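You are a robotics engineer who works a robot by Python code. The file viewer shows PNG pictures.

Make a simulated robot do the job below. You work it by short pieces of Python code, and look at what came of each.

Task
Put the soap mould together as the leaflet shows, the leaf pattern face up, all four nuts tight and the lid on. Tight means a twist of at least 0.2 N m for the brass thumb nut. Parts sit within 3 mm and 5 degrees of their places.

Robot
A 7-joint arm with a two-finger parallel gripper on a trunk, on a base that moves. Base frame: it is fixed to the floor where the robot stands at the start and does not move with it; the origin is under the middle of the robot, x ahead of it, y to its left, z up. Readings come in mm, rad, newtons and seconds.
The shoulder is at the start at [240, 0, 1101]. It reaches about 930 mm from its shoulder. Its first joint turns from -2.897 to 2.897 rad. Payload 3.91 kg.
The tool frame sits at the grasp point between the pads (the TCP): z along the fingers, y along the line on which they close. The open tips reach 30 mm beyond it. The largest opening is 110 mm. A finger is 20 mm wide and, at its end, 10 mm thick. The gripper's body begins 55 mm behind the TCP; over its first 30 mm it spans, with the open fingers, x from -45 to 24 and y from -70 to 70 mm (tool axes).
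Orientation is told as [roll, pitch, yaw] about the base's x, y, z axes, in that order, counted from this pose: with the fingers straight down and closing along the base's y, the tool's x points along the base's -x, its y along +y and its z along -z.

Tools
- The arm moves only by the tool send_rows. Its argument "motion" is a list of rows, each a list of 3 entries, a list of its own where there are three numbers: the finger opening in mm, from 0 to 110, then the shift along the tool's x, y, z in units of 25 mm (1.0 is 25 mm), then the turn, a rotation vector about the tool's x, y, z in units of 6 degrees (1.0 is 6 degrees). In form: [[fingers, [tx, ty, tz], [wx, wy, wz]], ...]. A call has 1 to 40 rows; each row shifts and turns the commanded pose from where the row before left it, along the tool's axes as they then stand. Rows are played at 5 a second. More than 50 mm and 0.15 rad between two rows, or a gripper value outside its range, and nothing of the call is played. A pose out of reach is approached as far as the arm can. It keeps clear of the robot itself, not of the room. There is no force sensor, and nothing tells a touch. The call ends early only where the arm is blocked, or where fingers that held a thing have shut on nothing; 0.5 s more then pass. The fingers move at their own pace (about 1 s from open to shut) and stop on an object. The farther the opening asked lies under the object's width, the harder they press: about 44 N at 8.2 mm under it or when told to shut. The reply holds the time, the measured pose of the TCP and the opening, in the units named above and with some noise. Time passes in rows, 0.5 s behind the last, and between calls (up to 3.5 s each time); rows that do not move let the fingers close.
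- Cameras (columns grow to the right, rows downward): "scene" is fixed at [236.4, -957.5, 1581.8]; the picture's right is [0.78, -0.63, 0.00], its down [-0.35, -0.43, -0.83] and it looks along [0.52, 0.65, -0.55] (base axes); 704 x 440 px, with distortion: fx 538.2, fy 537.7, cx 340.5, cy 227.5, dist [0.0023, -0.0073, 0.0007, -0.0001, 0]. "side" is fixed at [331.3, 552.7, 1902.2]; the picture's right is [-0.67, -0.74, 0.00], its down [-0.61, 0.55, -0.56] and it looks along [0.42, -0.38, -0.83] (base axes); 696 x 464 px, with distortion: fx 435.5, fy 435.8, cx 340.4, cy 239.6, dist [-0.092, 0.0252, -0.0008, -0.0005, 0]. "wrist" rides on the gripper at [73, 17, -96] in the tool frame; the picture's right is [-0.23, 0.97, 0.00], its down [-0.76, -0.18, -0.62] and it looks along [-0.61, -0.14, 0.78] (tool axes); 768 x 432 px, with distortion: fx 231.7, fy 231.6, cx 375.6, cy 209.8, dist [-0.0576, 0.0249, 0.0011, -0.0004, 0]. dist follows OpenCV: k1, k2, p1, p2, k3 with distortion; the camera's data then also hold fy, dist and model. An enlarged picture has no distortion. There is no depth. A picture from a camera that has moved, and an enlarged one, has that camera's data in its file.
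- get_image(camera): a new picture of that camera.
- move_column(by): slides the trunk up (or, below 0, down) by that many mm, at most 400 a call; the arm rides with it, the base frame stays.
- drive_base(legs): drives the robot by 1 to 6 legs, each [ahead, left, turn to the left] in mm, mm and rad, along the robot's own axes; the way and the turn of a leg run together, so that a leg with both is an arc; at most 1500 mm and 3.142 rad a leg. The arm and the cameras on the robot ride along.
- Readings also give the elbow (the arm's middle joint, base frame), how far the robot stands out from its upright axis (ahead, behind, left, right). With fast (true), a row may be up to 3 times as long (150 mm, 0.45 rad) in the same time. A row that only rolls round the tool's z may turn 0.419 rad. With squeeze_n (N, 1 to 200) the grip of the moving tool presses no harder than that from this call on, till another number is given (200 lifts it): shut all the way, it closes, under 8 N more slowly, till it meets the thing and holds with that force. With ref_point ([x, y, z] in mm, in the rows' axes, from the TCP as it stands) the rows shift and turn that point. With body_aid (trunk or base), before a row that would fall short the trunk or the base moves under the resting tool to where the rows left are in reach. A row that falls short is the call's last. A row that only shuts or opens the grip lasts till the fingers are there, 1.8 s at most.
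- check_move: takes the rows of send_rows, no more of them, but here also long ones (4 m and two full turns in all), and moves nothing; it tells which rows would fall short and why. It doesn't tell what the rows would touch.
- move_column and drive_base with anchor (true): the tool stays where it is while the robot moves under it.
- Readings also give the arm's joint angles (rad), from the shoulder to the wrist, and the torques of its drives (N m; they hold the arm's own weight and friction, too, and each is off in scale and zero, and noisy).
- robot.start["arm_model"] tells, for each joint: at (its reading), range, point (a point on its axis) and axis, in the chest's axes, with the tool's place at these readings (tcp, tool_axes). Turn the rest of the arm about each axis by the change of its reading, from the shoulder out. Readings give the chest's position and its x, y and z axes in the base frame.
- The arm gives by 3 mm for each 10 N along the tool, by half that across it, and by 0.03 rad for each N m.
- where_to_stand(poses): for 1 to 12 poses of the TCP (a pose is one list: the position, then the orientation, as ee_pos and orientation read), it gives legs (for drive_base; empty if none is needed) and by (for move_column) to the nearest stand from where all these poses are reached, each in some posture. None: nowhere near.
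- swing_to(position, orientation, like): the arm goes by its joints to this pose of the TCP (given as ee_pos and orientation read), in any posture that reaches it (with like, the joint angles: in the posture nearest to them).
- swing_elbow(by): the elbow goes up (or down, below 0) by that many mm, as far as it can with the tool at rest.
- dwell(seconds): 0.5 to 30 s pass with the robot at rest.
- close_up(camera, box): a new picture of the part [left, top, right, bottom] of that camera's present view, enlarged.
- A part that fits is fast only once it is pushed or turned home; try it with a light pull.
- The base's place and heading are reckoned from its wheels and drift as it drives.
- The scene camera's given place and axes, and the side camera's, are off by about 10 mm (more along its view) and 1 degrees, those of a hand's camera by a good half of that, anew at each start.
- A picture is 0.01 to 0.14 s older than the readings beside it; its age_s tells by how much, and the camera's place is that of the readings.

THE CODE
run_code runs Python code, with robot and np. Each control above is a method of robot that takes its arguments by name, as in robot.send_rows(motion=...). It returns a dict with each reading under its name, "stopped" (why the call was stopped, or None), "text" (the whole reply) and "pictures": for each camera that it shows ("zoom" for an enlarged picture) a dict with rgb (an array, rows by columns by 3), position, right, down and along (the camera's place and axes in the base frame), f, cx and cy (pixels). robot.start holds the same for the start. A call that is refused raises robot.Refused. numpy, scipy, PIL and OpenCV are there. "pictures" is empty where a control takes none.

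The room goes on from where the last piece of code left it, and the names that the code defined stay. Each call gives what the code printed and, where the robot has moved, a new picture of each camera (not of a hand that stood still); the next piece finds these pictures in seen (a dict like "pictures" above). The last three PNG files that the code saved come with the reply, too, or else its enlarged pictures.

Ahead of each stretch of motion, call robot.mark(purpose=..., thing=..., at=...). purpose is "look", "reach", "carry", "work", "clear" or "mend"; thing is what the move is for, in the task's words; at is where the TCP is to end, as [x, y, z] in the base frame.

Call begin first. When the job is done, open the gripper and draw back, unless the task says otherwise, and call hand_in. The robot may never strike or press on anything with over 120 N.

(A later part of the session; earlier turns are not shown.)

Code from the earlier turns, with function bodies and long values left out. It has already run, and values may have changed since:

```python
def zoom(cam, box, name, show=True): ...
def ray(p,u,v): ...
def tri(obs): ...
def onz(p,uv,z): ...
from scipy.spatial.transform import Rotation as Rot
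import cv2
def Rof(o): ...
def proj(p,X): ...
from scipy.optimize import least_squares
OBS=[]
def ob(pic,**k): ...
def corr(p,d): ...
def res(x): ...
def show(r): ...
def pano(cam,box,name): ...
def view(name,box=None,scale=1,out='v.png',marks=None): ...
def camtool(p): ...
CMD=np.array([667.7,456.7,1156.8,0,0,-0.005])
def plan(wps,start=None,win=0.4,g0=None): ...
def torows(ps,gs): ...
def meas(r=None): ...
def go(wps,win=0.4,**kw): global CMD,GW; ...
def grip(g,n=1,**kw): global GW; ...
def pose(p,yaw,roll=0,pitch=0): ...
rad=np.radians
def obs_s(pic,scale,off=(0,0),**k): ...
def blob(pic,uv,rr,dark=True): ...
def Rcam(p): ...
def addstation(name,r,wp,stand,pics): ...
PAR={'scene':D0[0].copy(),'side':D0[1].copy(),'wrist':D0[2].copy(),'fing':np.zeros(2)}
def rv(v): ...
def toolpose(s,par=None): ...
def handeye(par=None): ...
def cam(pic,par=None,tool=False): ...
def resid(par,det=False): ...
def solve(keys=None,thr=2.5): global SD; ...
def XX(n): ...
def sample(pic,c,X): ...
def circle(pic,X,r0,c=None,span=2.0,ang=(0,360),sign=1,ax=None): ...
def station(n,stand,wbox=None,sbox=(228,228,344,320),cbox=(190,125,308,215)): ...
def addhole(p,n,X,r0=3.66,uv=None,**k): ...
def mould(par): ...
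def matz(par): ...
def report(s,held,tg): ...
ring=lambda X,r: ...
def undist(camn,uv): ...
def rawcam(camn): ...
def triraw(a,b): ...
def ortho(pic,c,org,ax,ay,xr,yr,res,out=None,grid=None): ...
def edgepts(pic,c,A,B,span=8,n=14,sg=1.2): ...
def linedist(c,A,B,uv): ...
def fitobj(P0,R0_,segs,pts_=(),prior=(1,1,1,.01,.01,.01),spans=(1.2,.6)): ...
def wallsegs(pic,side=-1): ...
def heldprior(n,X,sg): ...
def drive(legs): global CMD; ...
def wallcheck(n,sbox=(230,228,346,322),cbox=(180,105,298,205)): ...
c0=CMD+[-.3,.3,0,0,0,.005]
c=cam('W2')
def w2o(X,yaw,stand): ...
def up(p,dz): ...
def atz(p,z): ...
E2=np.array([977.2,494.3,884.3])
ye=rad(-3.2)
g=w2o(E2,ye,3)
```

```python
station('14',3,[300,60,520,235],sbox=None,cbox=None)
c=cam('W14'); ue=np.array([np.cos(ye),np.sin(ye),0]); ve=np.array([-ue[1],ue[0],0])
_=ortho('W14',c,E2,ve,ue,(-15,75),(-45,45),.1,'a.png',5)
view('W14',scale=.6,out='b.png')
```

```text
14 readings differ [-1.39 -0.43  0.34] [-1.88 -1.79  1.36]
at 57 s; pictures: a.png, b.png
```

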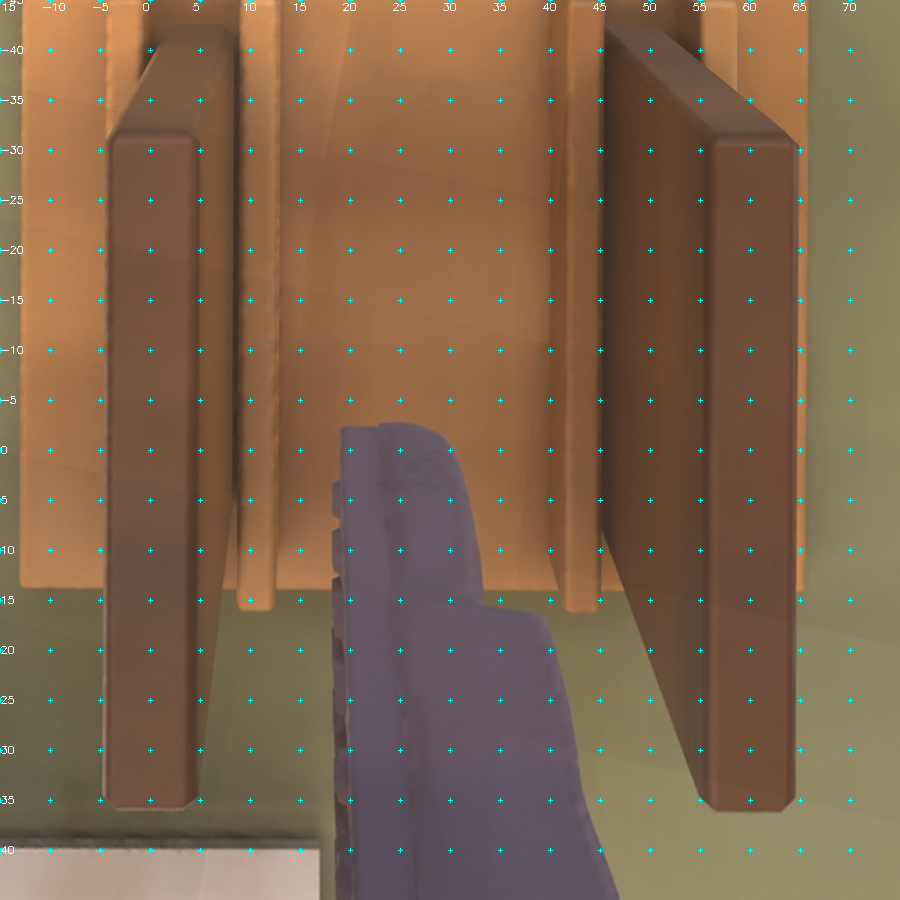

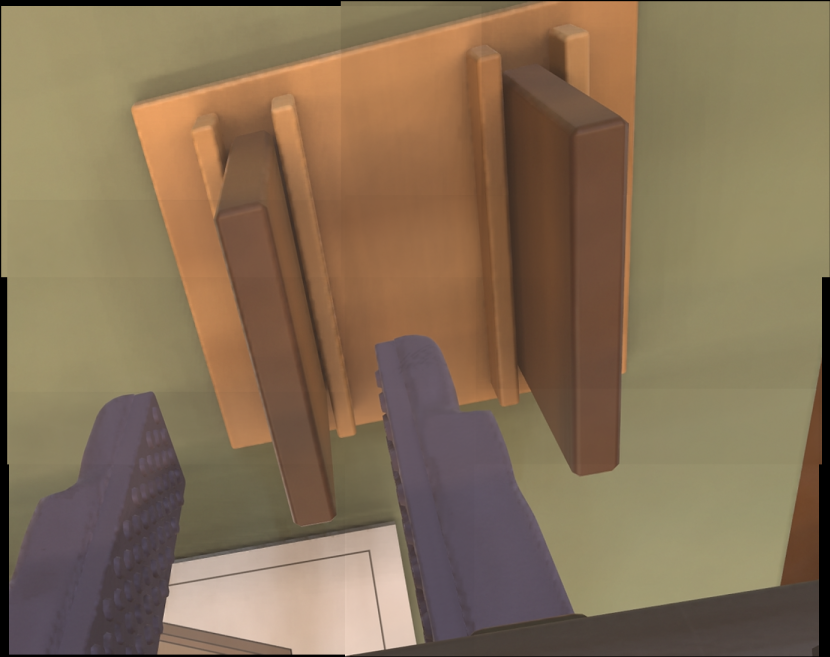

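```python
MC=(XX('At')+XX('Bt')+XX('Ct')+XX('Dt'))/4; d=XX('At')+XX('Bt')-XX('Ct')-XX('Dt'); MY=np.arctan2(d[1],d[0]); UM=np.array([np.cos(MY),np.sin(MY),0]); VM=np.array([UM[1],-UM[0],0]); ZB=XX('Ab')[2]; ZW=ZB+59.9; print(MC,np.degrees(MY),ZB)
r=go([(atz(CMD+[1,0,0,0,-.004,.003],888),100,None)])
r=grip(0); assert 6<r['gripper_width']<12
T=w2o(MC-79.5*UM,MY-np.pi/2,3)
robot.mark(purpose='carry',thing='end plate',at=[T[0],T[1],900])
r=go([(atz(CMD,935),120,None),(atz(CMD+[-15,-25,0,0,0,0],1000),190,None),(atz(T,998)+[3,10,0,0,0,0],210,None),(atz(T,985),80,None),(atz(T,967),60,None)])
```

```text
[843.73 272.29 917.06] 86.53500636600425 836.6754724611665
t 57.9 pos [979.5, 492.0, 888.6] ori [0.0, 0.006, -0.062] w 37.6 stopped None
  q [0.18, 1.628, -1.669, 1.309, -1.484, 1.494, -1.955] tau [1.82, 18.88, 7.0, -0.85, -0.04, -0.07, -0.11] elbow [794.8, 181.0, 1118.7] base [193.8, 208.0, 0.003] chest [334.2, 210.5, 1100.4]
  rows 5 meas-cmd [ 0.56 -0.38  0.6 ] [ 0.   10.   -7.79] mrad
t 58.9 pos [979.5, 492.1, 888.6] ori [0.0, 0.006, -0.062] w 8.7 stopped None
  q [0.18, 1.628, -1.669, 1.309, -1.484, 1.494, -1.955] tau [2.11, 19.31, 6.87, -0.44, -0.1, 0.03, -0.02] elbow [794.8, 181.0, 1118.7] base [193.8, 208.0, 0.003] chest [334.2, 210.5, 1100.4]
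  meas-cmd [ 0.56 -0.28  0.6 ] [ 0.   10.   -7.79] mrad
t 62.6 pos [838.3, 192.2, 966.5] ori [0.003, 0.01, -0.068] w 8.7 stopped None
  q [1.129, 1.71, -1.449, 2.126, -1.377, 1.604, -2.061] tau [2.0, 13.04, 6.72, -1.17, -0.04, 0.0, 0.04] elbow [618.1, -97.0, 1154.1] base [193.8, 208.0, 0.003] chest [334.2, 210.5, 1100.4]
  rows 16 meas-cmd [-0.95  1.   -0.5 ] [ 3.   10.   -6.17] mrad
at 63 s; pictures: scene, wrist, side
```

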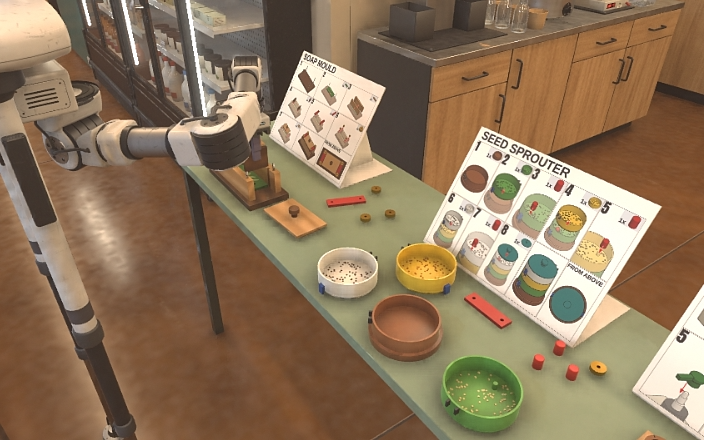

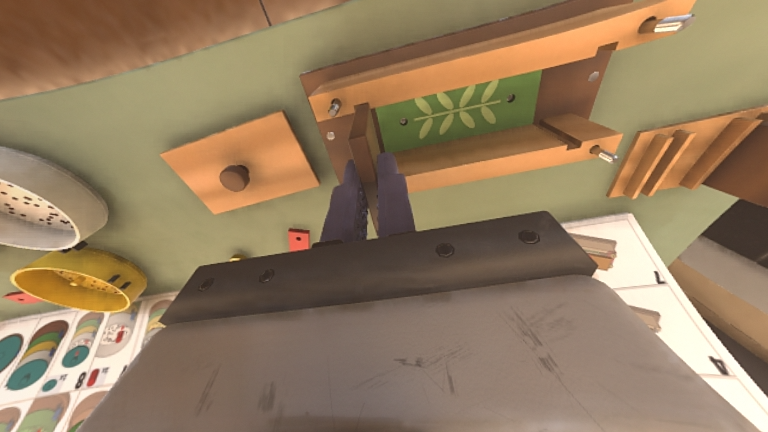

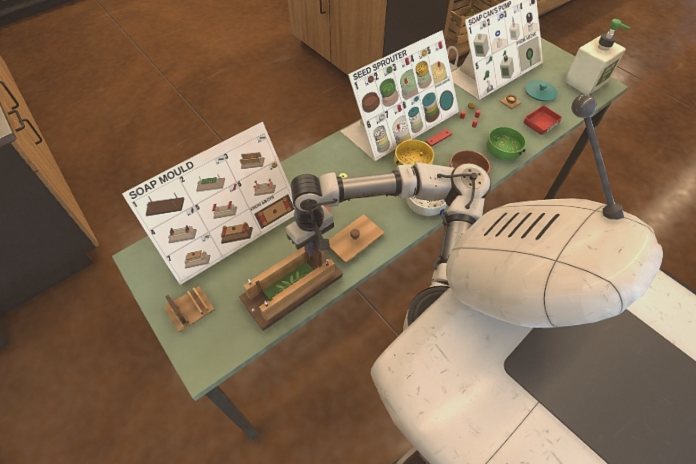

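```python
station('15',3,[280,40,580,245],sbox=(228,220,344,320),cbox=(200,110,318,210))
view('W15',scale=.6,out='a.png',marks=proj(cam('W15'),np.array([XX(n) for n in ['M1','M2','At','Bt','Ct','Dt']]))); view('S15',scale=1.3,out='b.png'); view('C15',scale=1.3,out='c.png')
```

```text
15 readings differ [-0.97  0.8   0.65] [ 0.81 -2.    0.13]
at 63 s; pictures: a.png, b.png, c.png
```

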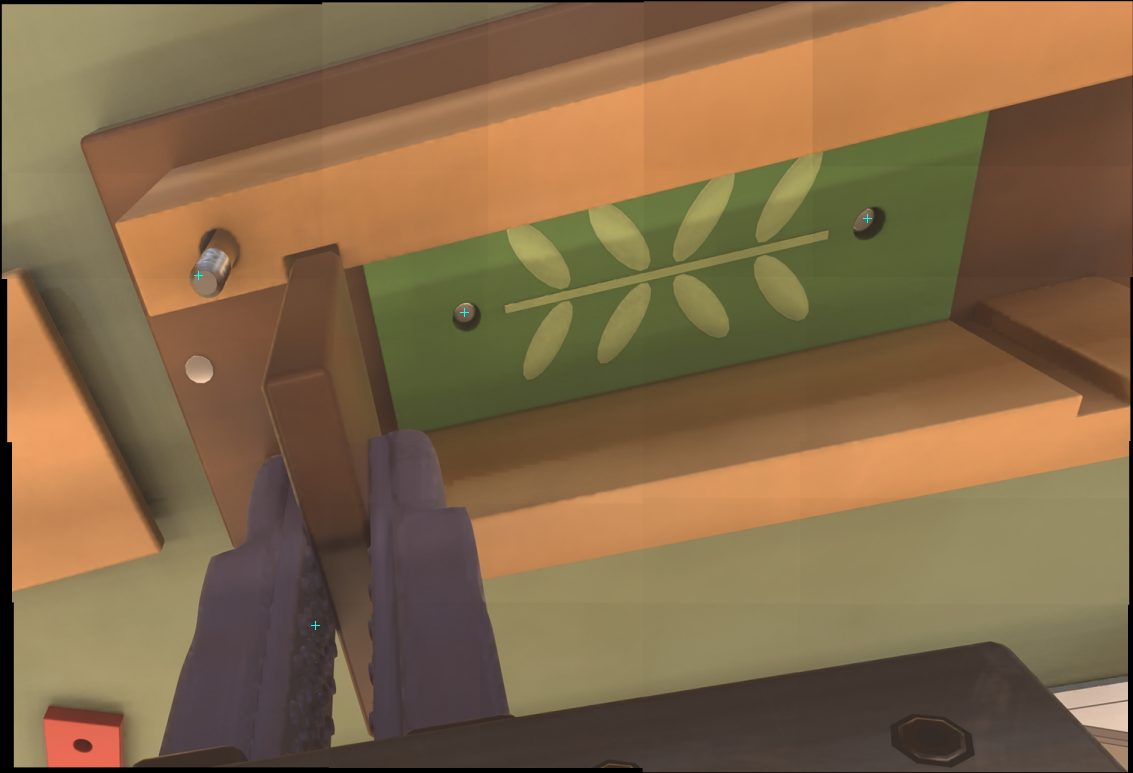

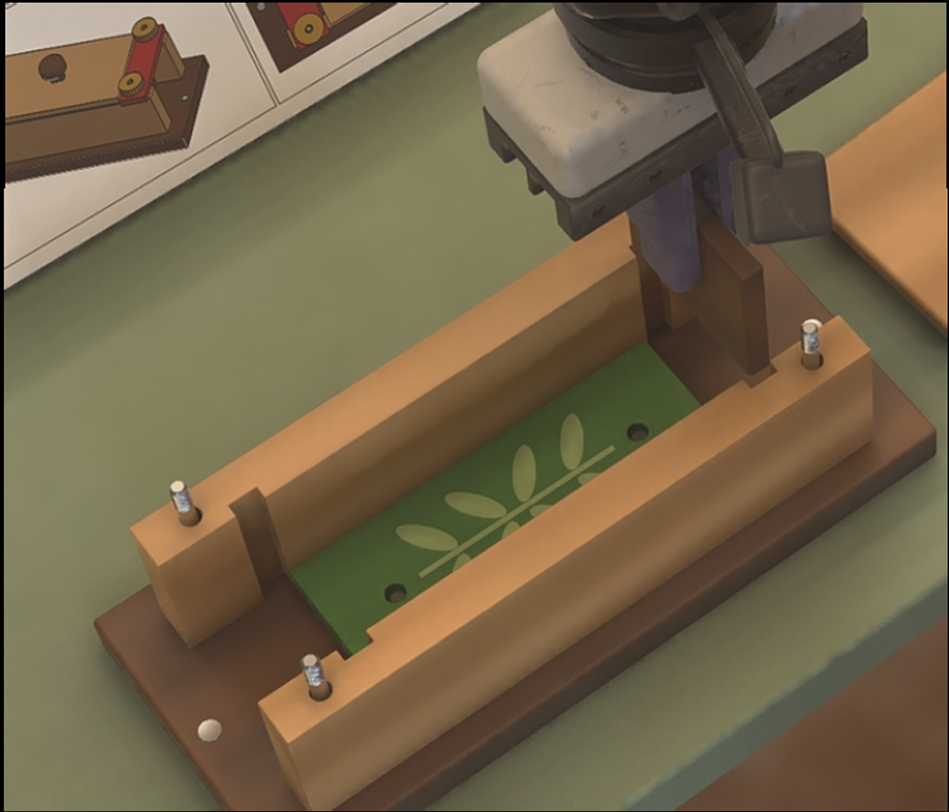

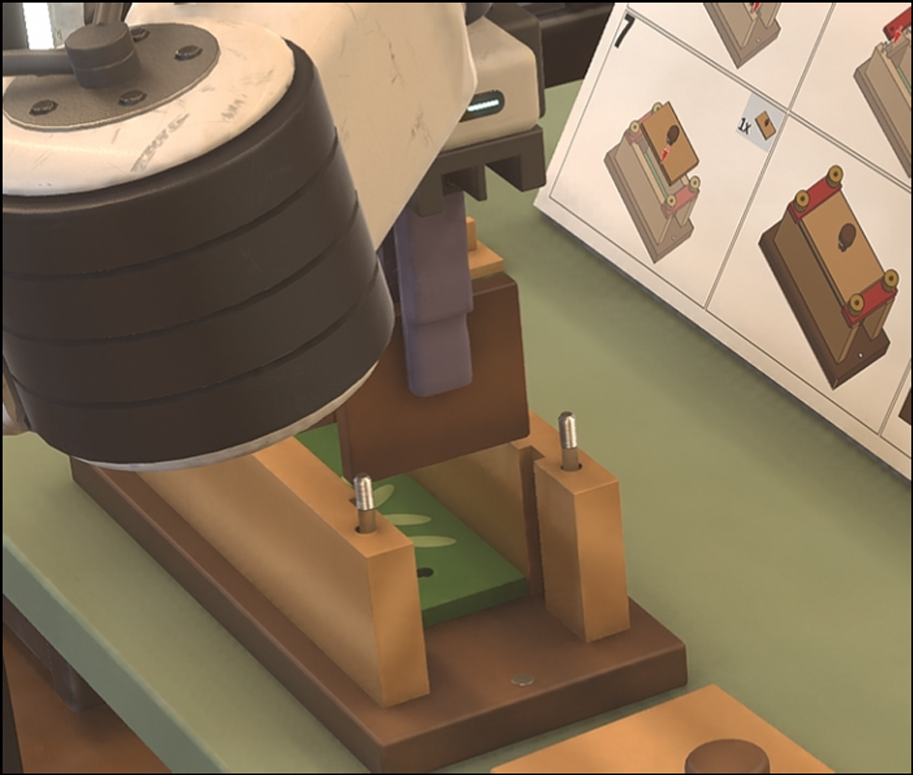

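```python
obs_s('W15',.6,Dt=(207,283),s2=(199.5,369)); obs_s('W11',.6,s2=(584.5,770.5)); obs_s('C4',1.6,s2=(739,694)); PAR['Xs2']=MC-125*UM; PAR['Xs2'][2]=837
solve(['T15','Xs2'],thr=9)
addhole('W15','M1',XX('M1'),uv=(869/.6,223/.6),span=.6); addhole('W15','M2',XX('M2'),uv=(466.5/.6,316.5/.6),span=.6)
solve(); print(handeye()[0],PAR['wrist'][3:]*57.3,PAR['O3']*[1,1,1000],PAR['T15']*[1,1,1,1e3,1e3,1e3])
def mouldframe():
    global MC,MY,UM,VM,ZB,ZW,RM
    MC=(XX('At')+XX('Bt')+XX('Ct')+XX('Dt'))/4; d=XX('At')+XX('Bt')-XX('Ct')-XX('Dt'); MY=np.arctan2(d[1],d[0]); UM=np.array([np.cos(MY),np.sin(MY),0]); VM=np.array([UM[1],-UM[0],0]); ZB=XX('Ab')[2]; ZW=ZB+59.9; RM=np.c_[VM,UM,[0,0,1]]
mouldframe(); print(MC,ZB)
def mf(X): return RM.T@(X-np.r_[MC[:2],ZW])
Rwall=Rof([0,0,MY-np.pi]); cw,cs,cc=cam('W15'),cam('S15'),cam('C15'); h=8.95
sg=[('W15',cw,[-65,h,0],[60,h,0]),('W15',cw,[-100,-h,0],[40,-h,0]),('W15',cw,[-104,h,0],[-88,h,0]),('W15',cw,[-74,5,0],[-74,8,0]),('W15',cw,[-85,4.6,0],[-85,6,0]),('W15',cw,[-83,4,0],[-76,4,0]),
('S15',cs,[-65,h,0],[65,h,0]),('S15',cs,[-100,-h,0],[100,-h,0]),('S15',cs,[74,5,0],[74,8,0]),('S15',cs,[85,5,0],[85,8,0]),('S15',cs,[-74,5,0],[-74,8,0]),('S15',cs,[-85,5,0],[-85,8,0]),('C15',cc,[-90,-h,0],[0,-h,0])]
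WN=fitobj(np.r_[MC[:2],ZW]-39*VM,Rwall,sg,prior=(1,1,.7,.003,.002,.01))
sg=[('W15',cw,[-45,h,0],[80,h,0]),('W15',cw,[-45,-h,0],[60,-h,0]),('W15',cw,[74,-5,0],[74,-8,0]),
('S15',cs,[-65,h,0],[100,h,0]),('S15',cs,[-65,-h,0],[65,-h,0]),('S15',cs,[74,-5,0],[74,-8,0]),('S15',cs,[85,-5,0],[85,-8,0]),('C15',cc,[-100,h,0],[-65,h,0]),('C13',cam('C13'),[-60,h,0],[65,h,0])]
WF=fitobj(np.r_[MC[:2],ZW]+39*VM,Rwall,sg,prior=(1,1,.7,.003,.002,.01))
GR={}
for s in (-1,1):
    GR[s]=(WN[0]+WN[1]@[s*79.5,4,0],WF[0]+WF[1]@[s*79.5,-4,0]); print('groove',s,mf(GR[s][0]),mf(GR[s][1]))
Pp,Rr=toolpose('15'); print('tool',mf(Pp))
a_,t_=34,4.5
def drawsegs(pic,Po,Ro,sg,box=None,scale=2,out='a.png'):
    c=cam(pic); mk=np.vstack([proj(c,Po+np.linspace(A,B,6)@Ro.T) for p,_,A,B in sg if p==pic])
    box=box or [*(mk.min(0)-60),*(mk.max(0)+60)]; view(pic,box,scale,out,mk)
def platesegs(n):
    cw,cs,cc=cam('W'+n),cam('S'+n),cam('C'+n)
    return [('W'+n,cw,[a_,-3,59.2],[a_,3,59.2]),('W'+n,cw,[a_-.7,-t_,5],[a_-.7,-t_,30]),('W'+n,cw,[30,-t_,.7],[14,-t_,.7]),('W'+n,cw,[25,t_,59.3],[0,t_,59.3]),('W'+n,cw,[a_-.4,-3,.4],[a_-.4,3,.4]),
    ('S'+n,cs,[a_,-t_+.7,5],[a_,-t_+.7,50]),('S'+n,cs,[30,t_,59.3],[0,t_,59.3]),('S'+n,cs,[-a_,t_-.7,20],[-a_,t_-.7,45]),
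    ('C'+n,cc,[-a_,-t_+.7,5],[-a_,-t_+.7,45]),('C'+n,cc,[-30,-t_+.4,59.7],[25,-t_+.4,59.7]),('C'+n,cc,[a_,t_-.7,38],[a_,t_-.7,56])]
sg=platesegs('15'); Po,Ro=fitobj(Pp+Rr@[0,0,4.3],Rr,sg,prior=(1.5,.4,1,.005,.01,.005))
print('in tool',Rr.T@(Po-Pp),Rot.from_matrix(Rr.T@Ro).as_rotvec()*1000)
for X in ([a_,0,60],[-a_,0,60],[a_,0,0],[-a_,0,0]): print(X,mf(Po+Ro@X))
drawsegs('W15',Po,Ro,sg,scale=1.5); drawsegs('S15',Po,Ro,sg,scale=3,out='b.png'); drawsegs('C15',Po,Ro,sg,scale=3,out='c.png')
```

```text
chi2 139.7 n 592 p 9
W15 M1 r 3.85 e 0.071 shift [-0.09 -0.16  0.  ]
W15 M2 r 3.71 e 0.064 shift [ 0.1  -0.02  0.  ]
chi2 139.0 n 596 p 278
  big W4 Bb [8.57 2.46]
[  70.81   17.7  -103.7 ] [ 0.06  0.29 -0.36] [-0.86  1.57  0.  ] [-0.96 -0.43  0.37  0.22  0.13 -0.37]
[843.76 272.43 917.12] 836.7387313851395
  edge res px [-0.4, 0.8, -0.2, 0.2, 0.6, -0.2, 0.4, 0.8, -1.3, -1.6, -0.3, -0.0, 0.1] []
  edge res px [-0.0, 0.0, 0.1, -0.4, 0.0, -0.2, 0.1, -0.0, -0.0] []
groove -1 [-35.91 -80.06   0.44] [ 34.93 -79.63   0.41]
groove 1 [-34.98  78.93  -1.32] [34.88 79.37  0.49]
tool [ -3.02 -79.01  70.55]
  edge res px [-0.6, 1.4, 2.7, 0.3, -0.1, 0.8, 0.3, 0.6, 0.0, 0.3, -1.6] []
in tool [-1.07 -0.49  3.57] [-7.02 19.   14.8 ]
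[34, 0, 60] [-37.65 -78.06   7.96]
[-34, 0, 60] [ 30.31 -79.61   6.04]
[34, 0, 0] [-35.97 -78.72  67.93]
[-34, 0, 0] [ 31.99 -80.27  66.01]
at 63 s; pictures: a.png, b.png, c.png
```

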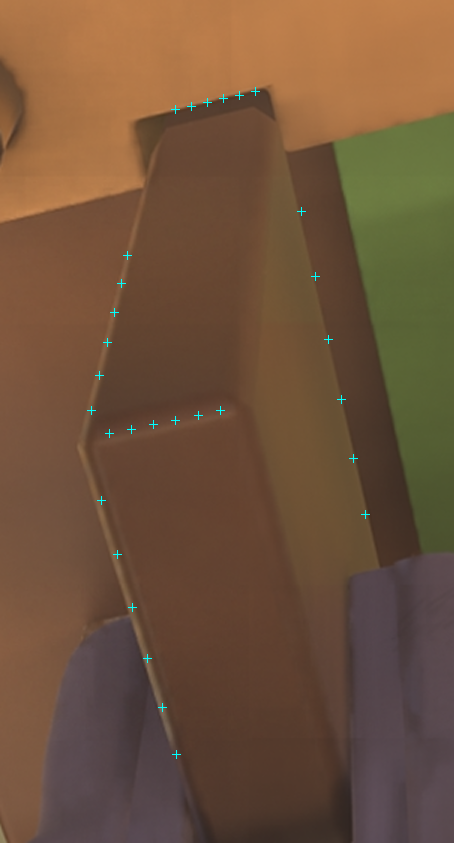

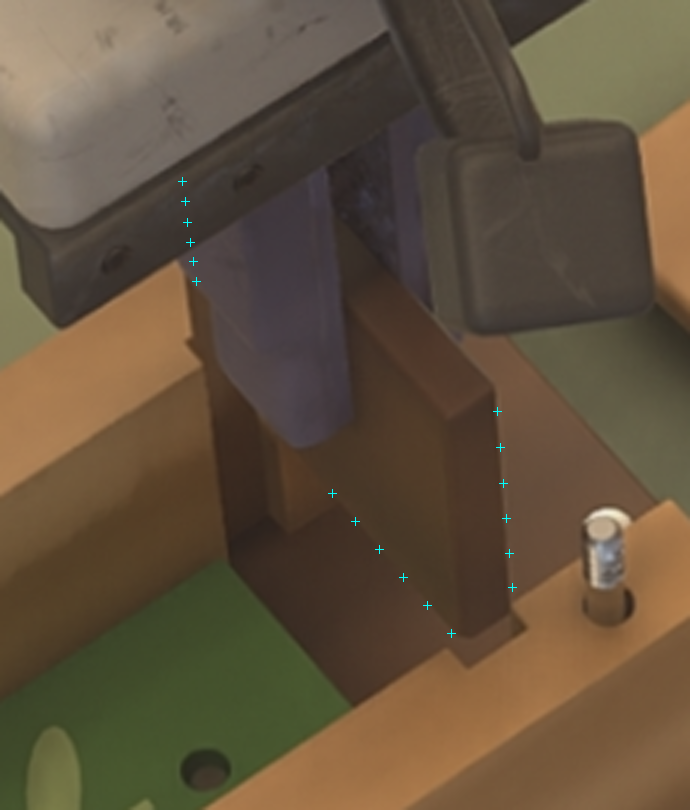

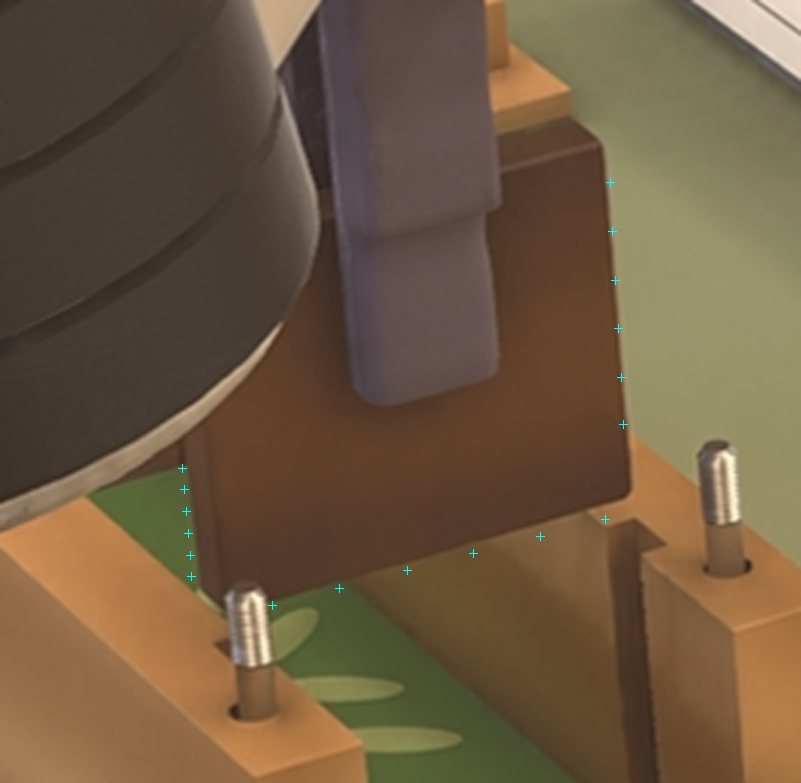

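```python
from scipy.spatial import ConvexHull
import itertools
def boxoff(pic):
    c=cam(pic); mk=np.vstack([proj(c,Po+np.linspace(A,B,6)@Ro.T) for p,_,A,B in sg if p==pic]); return (mk.min(0)-60).astype(int)
man={'W15':(1.5,[((175,122),(250,108)),((138,200),(85,420)),((82,460),(130,610)),((285,155),(378,560))]),
 'S15':(3,[((495,400),(510,595)),((472,637),(503,621)),((330,490),(450,632)),((465,360),(488,383))]),
 'C15':(3,[((604,160),(630,480)),((280,595),(620,498)),((187,480),(197,580)),((505,138),(570,120))])}
SIL={}
for p,(s,L) in man.items():
    o=boxoff(p); c=cam(p); out=[]
    for a,b in L:
        a=(np.array(a)+.5)/s-.5+o; b=(np.array(b)+.5)/s-.5+o
        out.append(edgepts(p,c,onz(c,a,900),onz(c,b,900),span=2.5 if p[0]=='W' else 1.5,n=8,sg=.9))
    SIL[p]=np.vstack(out)
def cbox(a,t,H,c=1.):
    V=[]
    for s in itertools.product((-1,1),repeat=3):
        for k in range(3):
            e=np.array([a-c,t-c,H/2-c]); e[k]+=c; V.append(e*s+[0,0,H/2])
    return np.array(V)
def sild(c,V,uv):
    eq=ConvexHull(proj(c,V)).equations; return (uv@eq[:,:2].T+eq[:,2]).max(1)
cams={p:cam(p) for p in SIL}
def f(x):
    V=Pp+Rr@x[:3]+cbox(*x[6:9])@(Rr@rv(x[3:6])).T
    return np.concatenate([sild(cams[p],V,SIL[p])/1.5 for p in SIL]+[(x-[0,0,4.3,0,0,0,34,4.5,60])/[2,.3,1,.005,.01,.005,1,.2,1]])
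s=least_squares(f,[0,0,4.3,0,0,0,34,4.5,60],loss='soft_l1',x_scale='jac'); x=s.x; print(x*[1,1,1,1e3,1e3,1e3,1,1,1]); print((s.fun[:-9]*1.5).reshape(-1,8).mean(1))
Pe,Re=Pp+Rr@x[:3],Rr@rv(x[3:6]); DIM=x[6:9].copy(); XE=x.copy()
for X in ([DIM[0],0,DIM[2]],[-DIM[0],0,DIM[2]],[DIM[0],0,0],[-DIM[0],0,0]): print(mf(Pe+Re@X))
org=np.r_[MC[:2],ZW]
_=ortho('W15',cw,org,UM,VM,(-110,-65),(-52,-22),.06,'a.png',5)
_=ortho('S15',cs,org,UM,VM,(-110,110),(-52,52),.16,'b.png',5)
_=ortho('C15',cc,org,UM,VM,(-110,-60),(-52,52),.12,'c.png',5)
```

```text
[-0.8  -0.    1.99 -0.54 -1.4  -1.43 34.11  4.7  60.09]
[ 0.22  0.14  0.29 -0.05 -1.49 -0.53  0.49 -1.89  0.02 -0.12 -0.46  0.27]
[-36.82 -78.53   8.73]
[ 31.4  -78.99   8.2 ]
[-36.36 -78.78  68.82]
[ 31.87 -79.25  68.29]
at 63 s; pictures: a.png, b.png, c.png
```

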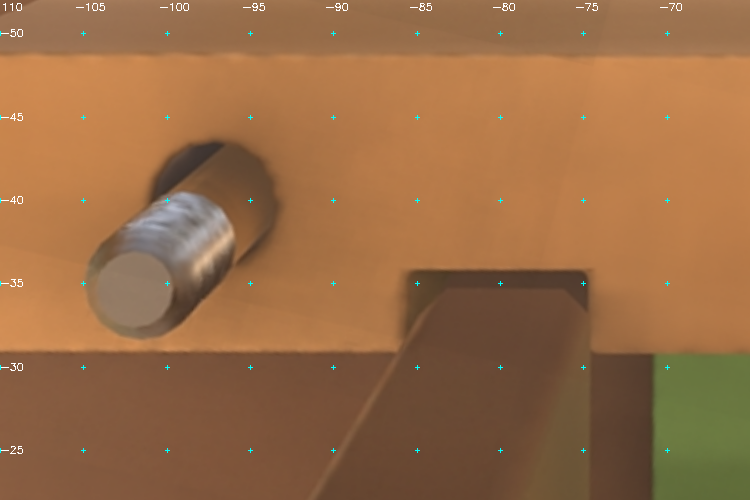

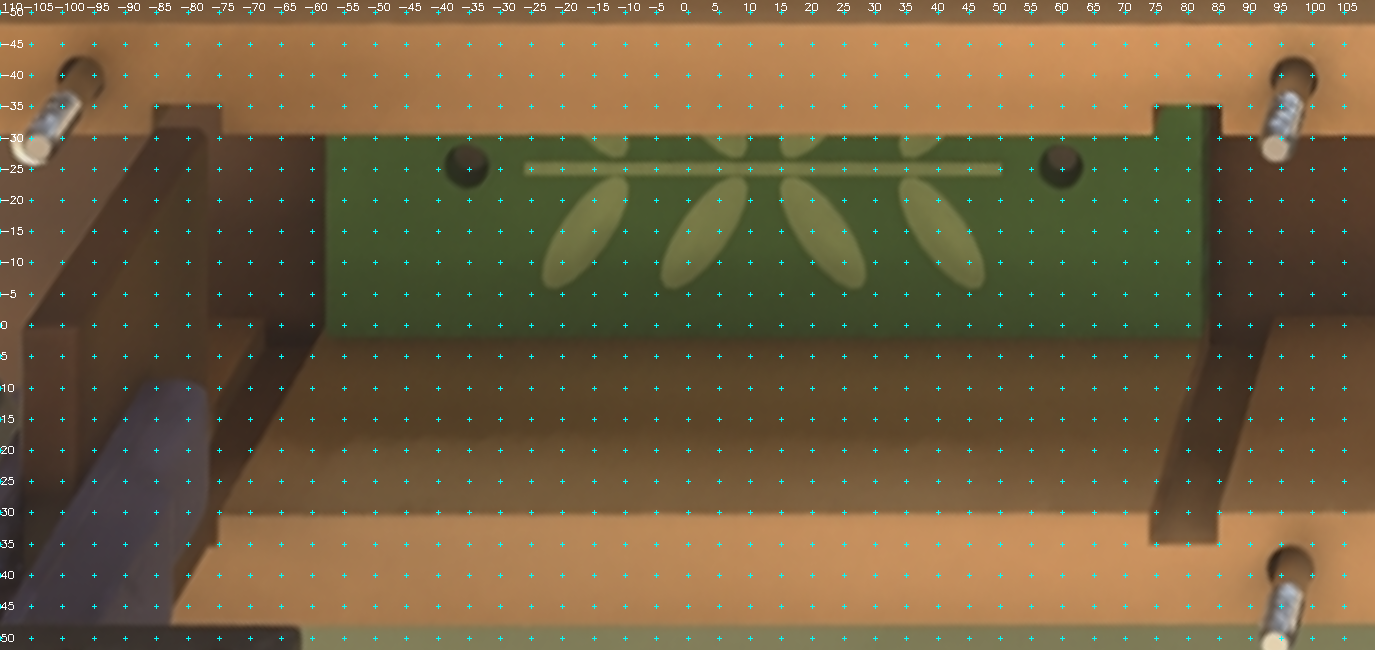

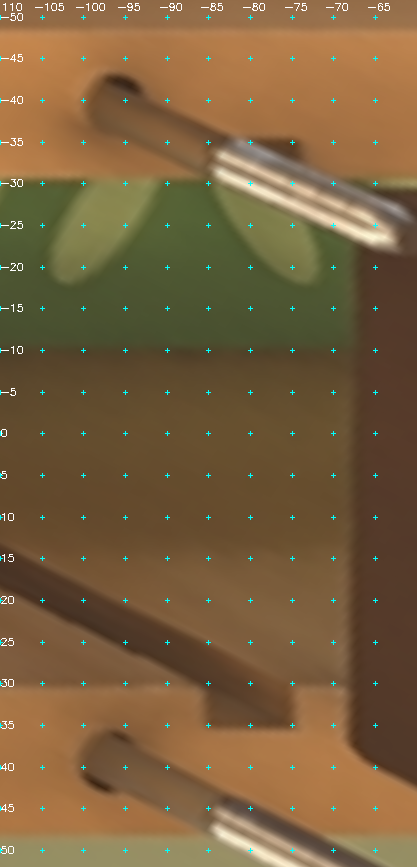

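```python
r=go([(CMD+np.r_[2.1*VM-1.4*UM+[0,0,-6],0,-.002,.004],22,None)],win=.2)
def quick(n,stand,wbox,tips=()):
    station(n,stand,wbox,sbox=None,cbox=None)
def locate(n,prev,feats,half=26):
    """track fixed points from wrist picture prev into n by template matching on their level plane"""
    for it in range(2):
        c0,c1=cam('W'+prev),cam('W'+n)
        for k in feats:
            uv0=[o[2] for o in OBS if o[0]=='W'+prev and o[1]==k][0]; X=onz(c0,uv0,XX(k)[2]); h_=2.6 if k[-1]=='t' else 5.5
            A=ortho('W'+prev,c0,X,[1,0,0],[0,1,0],(-h_,h_),(-h_,h_),.05); B=ortho('W'+n,c1,X,[1,0,0],[0,1,0],(-h_-3.5,h_+3.5),(-h_-3.5,h_+3.5),.05)
            m=cv2.matchTemplate(B,A,cv2.TM_CCOEFF_NORMED); _,mx,_,l=cv2.minMaxLoc(m); d=np.r_[np.array(l)*.05-3.5,0]
            if it: print(k,round(mx,2),d)
            OBS[:]=[o for o in OBS if not(o[0]=='W'+n and o[1]==k)]; OBS.append(('W'+n,k,proj(c1,X+d)[0]))
        solve(['T'+n],thr=4)
```

```text
t 63.5 pos [839.0, 191.1, 961.6] ori [-0.002, 0.006, -0.061] w 8.7 stopped None
  q [1.129, 1.705, -1.463, 2.128, -1.398, 1.595, -2.07] tau [1.93, 12.75, 6.68, -1.3, -0.11, -0.03, -0.07] elbow [619.9, -94.2, 1150.8] base [193.8, 208.0, 0.003] chest [334.2, 210.5, 1100.4]
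  rows 3 meas-cmd [-2.26  1.43  0.6 ] [-2.    8.   -3.17] mrad
at 64 s; pictures: scene, wrist, side
```

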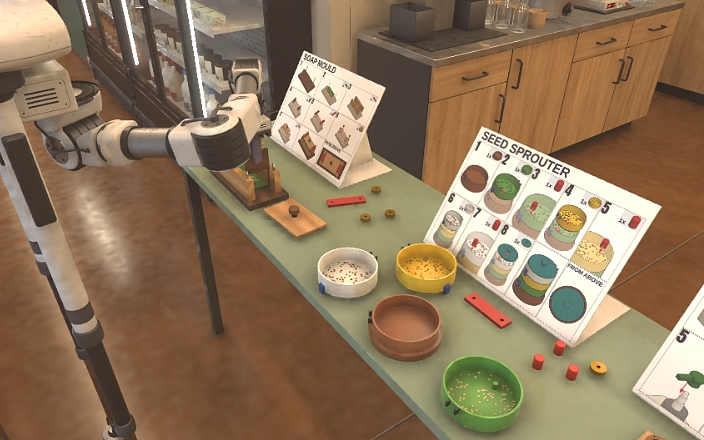

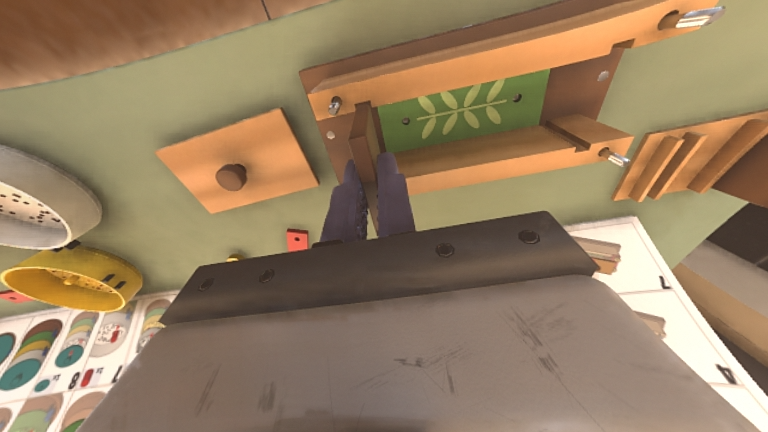

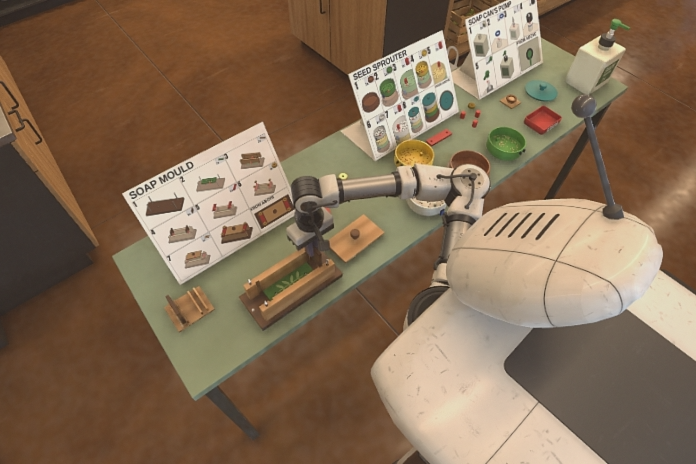

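```python
quick('16',3,[300,70,540,145]); locate('16','15',['Dt','s2','M1','M2'])
Pp,Rr=toolpose('16'); Pe,Re=Pp+Rr@XE[:3],Rr@rv(XE[3:6])
for X in ([DIM[0],0,DIM[2]],[-DIM[0],0,DIM[2]],[DIM[0],0,0],[-DIM[0],0,0]): print(mf(Pe+Re@X))
_=ortho('W16',cam('W16'),org,UM,VM,(-110,-65),(-52,-22),.06,'a.png',5)
```

```text
16 readings differ [ 0.12 -0.4  -0.84] [-0.14 -3.59  1.38]
chi2 141.6 n 610 p 6
Dt 0.98 [ 0.05 -0.05  0.  ]
s2 1.0 [-0.1 -0.1  0. ]
M1 1.0 [0.   0.05 0.  ]
M2 0.99 [-0.05 -0.05  0.  ]
chi2 141.9 n 610 p 6
[-34.6  -80.45   2.17]
[ 33.62 -80.38   2.01]
[-34.46 -80.35  62.26]
[ 33.77 -80.29  62.1 ]
at 64 s; pictures: a.png
```

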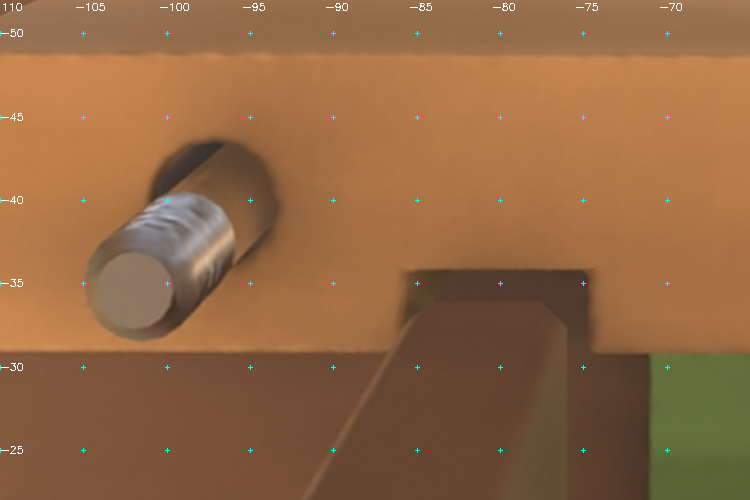

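```python
c0=CMD+[0.1,.2,0,0,0,0]
r=go([(up(c0,-9),30,None)],win=.2)
if (meas()-CMD)[2]<2.2:
    r=go([(up(c0,-56),70,None),(up(c0,-63.8),25,None)],win=.3)
```

```text
t 64.4 pos [839.3, 189.5, 950.5] ori [-0.001, 0.006, -0.06] w 8.7 stopped None
  q [1.129, 1.693, -1.484, 2.131, -1.417, 1.583, -2.068] tau [1.47, 12.95, 6.37, -0.66, -0.22, 0.03, -0.06] elbow [617.6, -98.5, 1149.2] base [193.8, 208.0, 0.003] chest [334.2, 210.5, 1100.4]
  rows 3 meas-cmd [-2.06 -0.37 -1.5 ] [-1.    8.   -2.17] mrad
t 65.9 pos [839.3, 190.8, 898.8] ori [-0.004, 0.005, -0.06] w 8.7 stopped None
  q [1.122, 1.635, -1.595, 2.143, -1.525, 1.52, -2.059] tau [1.61, 12.07, 4.59, -0.14, -0.15, -0.06, -0.08] elbow [621.5, -97.2, 1121.0] base [193.8, 208.0, 0.003] chest [333.9, 210.5, 1100.6]
  rows 7 meas-cmd [-2.06  0.93  1.6 ] [-4.    7.   -2.17] mrad
at 66 s; pictures: scene, wrist, side
```

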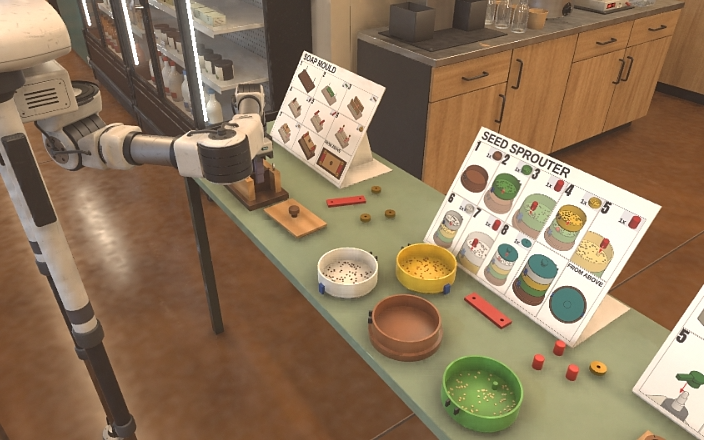

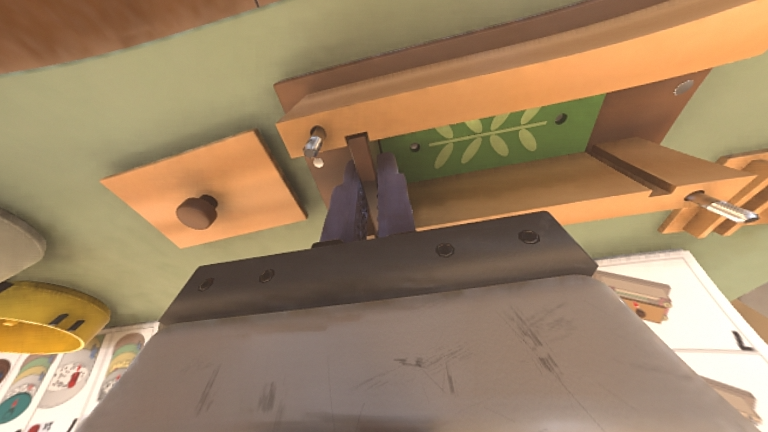

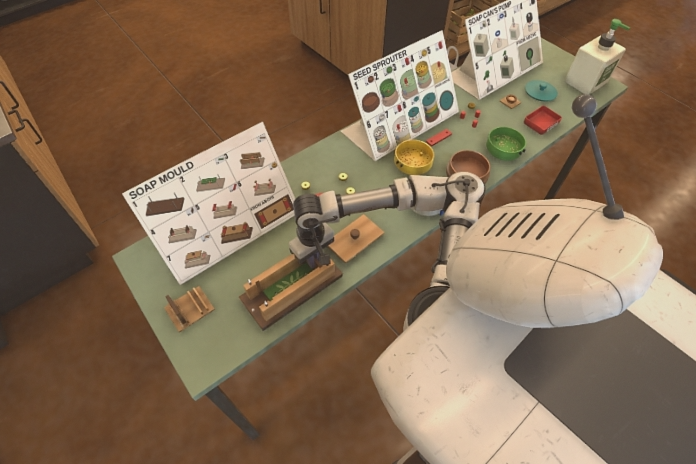

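```python
zoom('wrist',[260,70,480,200],'a'); zoom('scene',[225,135,305,215],'b');pass
```

```text
at 66 s; pictures: a.png, b.png
```

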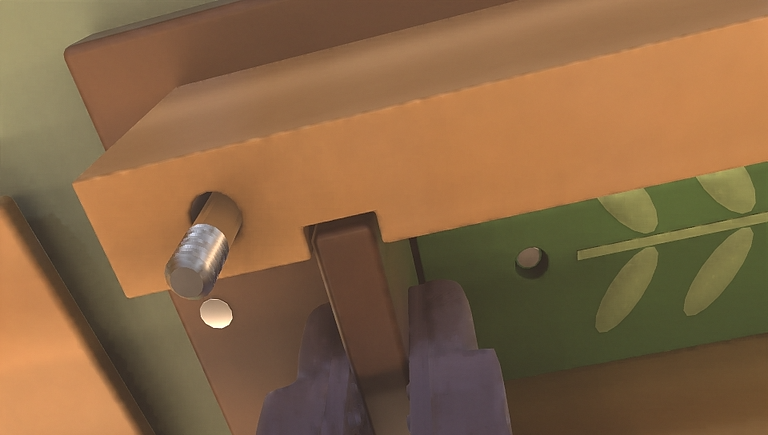

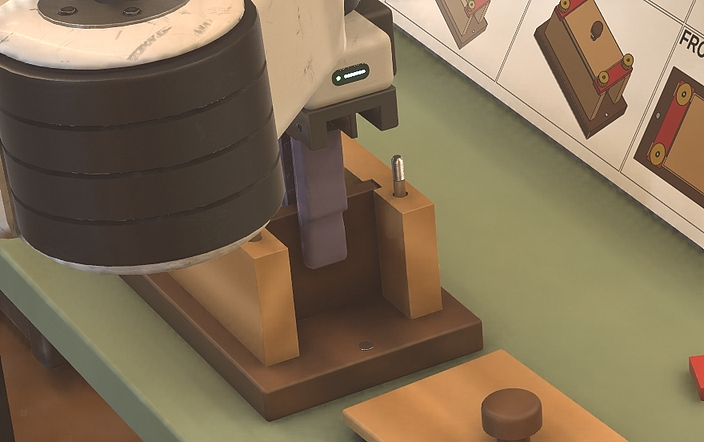

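```python
g=pose([978.9+3.4+.5,492.4+59.9,888],ye+.002,pitch=-.004)
robot.mark(purpose='clear',thing='end plate',at=[842,195,962])
r=grip(34)
robot.mark(purpose='reach',thing='second end plate',at=g[:3].tolist())
r=go([(atz(CMD,962),170,None),(atz(g,965)-[6,15,0,0,0,0],220,None),(atz(g,935),130,None),(g,100,None)])
r=grip(0); assert 6<r['gripper_width']<12
T=w2o(MC+79.65*UM,MY-np.pi/2,3)+[0,0,0,0,-.003,.002]
robot.mark(purpose='carry',thing='second end plate',at=[T[0],T[1],899])
r=go([(atz(CMD,935),120,None),(atz(CMD+[-15,-20,0,0,0,0],1000),190,None),(atz(T,998)+[5,8,0,0,0,0],200,None),(atz(T,985),80,None),(atz(T,963),50,None)])
```

```text
t 66.7 pos [839.4, 190.6, 896.1] ori [0.004, -0.002, -0.059] w 33.7 stopped None
  q [1.129, 1.63, -1.6, 2.147, -1.534, 1.511, -2.061] tau [2.43, 13.77, 7.02, 0.19, -0.15, -0.05, 0.04] elbow [619.6, -98.9, 1121.0] base [193.8, 208.0, 0.003] chest [334.0, 210.5, 1100.4]
  meas-cmd [-1.96  0.73 -1.1 ] [ 4.    0.   -1.17] mrad
t 70.5 pos [982.2, 552.0, 886.9] ori [0.003, 0.003, -0.059] w 33.7 stopped None
  q [0.01, 1.614, -1.665, 1.129, -1.487, 1.503, -1.963] tau [2.21, 20.8, 6.23, 0.1, -0.11, -0.03, -0.02] elbow [793.9, 241.2, 1111.1] base [193.8, 208.0, 0.003] chest [334.2, 210.5, 1100.4]
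  rows 17 meas-cmd [-0.6 -0.3 -1.1] [ 3.    7.   -5.15] mrad
t 71.2 pos [982.2, 552.0, 886.9] ori [0.003, 0.003, -0.059] w 8.8 stopped None
  q [0.01, 1.614, -1.665, 1.129, -1.487, 1.504, -1.963] tau [1.56, 20.59, 6.53, -0.28, -0.09, 0.05, 0.0] elbow [793.9, 241.2, 1111.1] base [193.8, 208.0, 0.003] chest [334.2, 210.5, 1100.4]
  meas-cmd [-0.6 -0.3 -1.1] [ 3.    7.   -5.15] mrad
t 74.6 pos [849.0, 350.1, 962.6] ori [0.003, 0.003, -0.059] w 8.7 stopped None
  q [0.703, 1.724, -1.487, 2.021, -1.393, 1.576, -1.754] tau [1.19, 13.74, 6.72, -0.85, -0.12, -0.01, 0.0] elbow [728.9, 9.9, 1161.0] base [193.8, 208.0, 0.003] chest [334.3, 210.5, 1100.9]
  rows 15 meas-cmd [-0.41 -0.27 -0.4 ] [ 3.    6.   -0.89] mrad
at 75 s; pictures: scene, wrist, side
```

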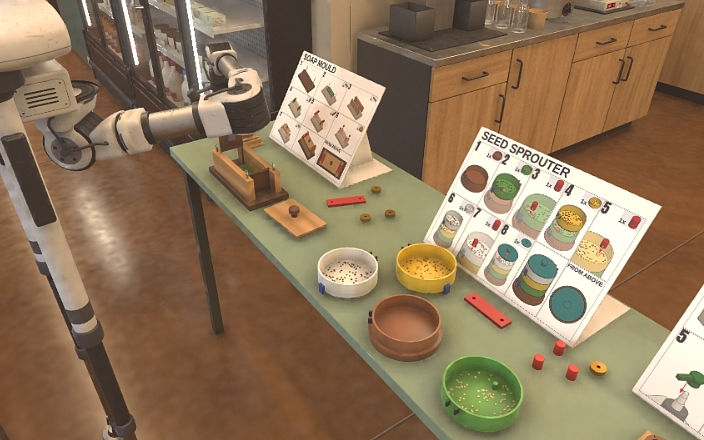

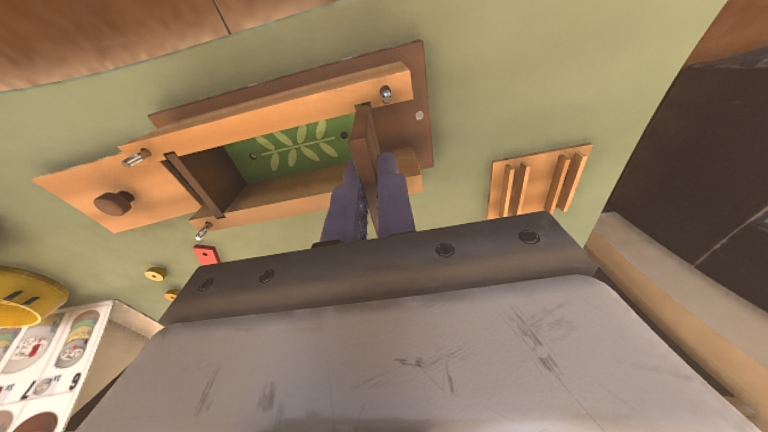

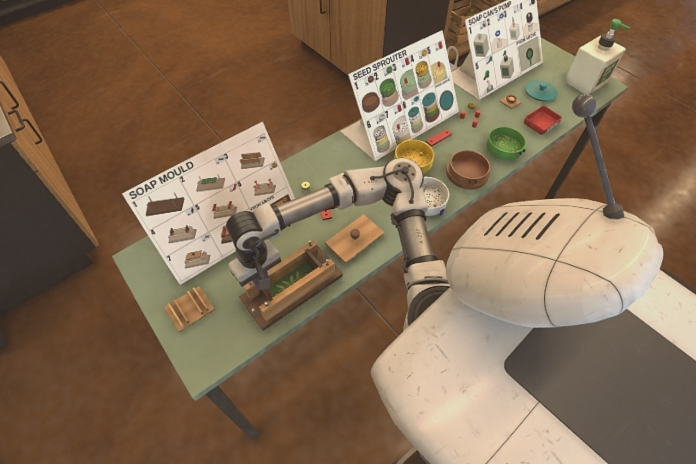

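```python
station('17',3,[130,70,450,245],sbox=(222,240,338,317),cbox=(180,110,298,184))
view('W17',scale=.6,out='a.png',marks=proj(cam('W17'),np.array([XX(n) for n in ['M1','M2','At','Bt','Ct','Dt','s1']])))
Pp,Rr=toolpose('17'); V=Pp+Rr@XE[:3]+cbox(*DIM)@(Rr@rv(XE[3:6])).T
view('S17',box=[0,0,400,400],scale=2,out='b.png',marks=proj(cam('S17'),V[::3])); view('C17',box=[100,0,500,400],scale=2,out='c.png',marks=proj(cam('C17'),V[::3]))
```

```text
17 readings differ [-1.52  1.88  0.39] [-1.23 -1.93 -0.25]
at 75 s; pictures: a.png, b.png, c.png
```

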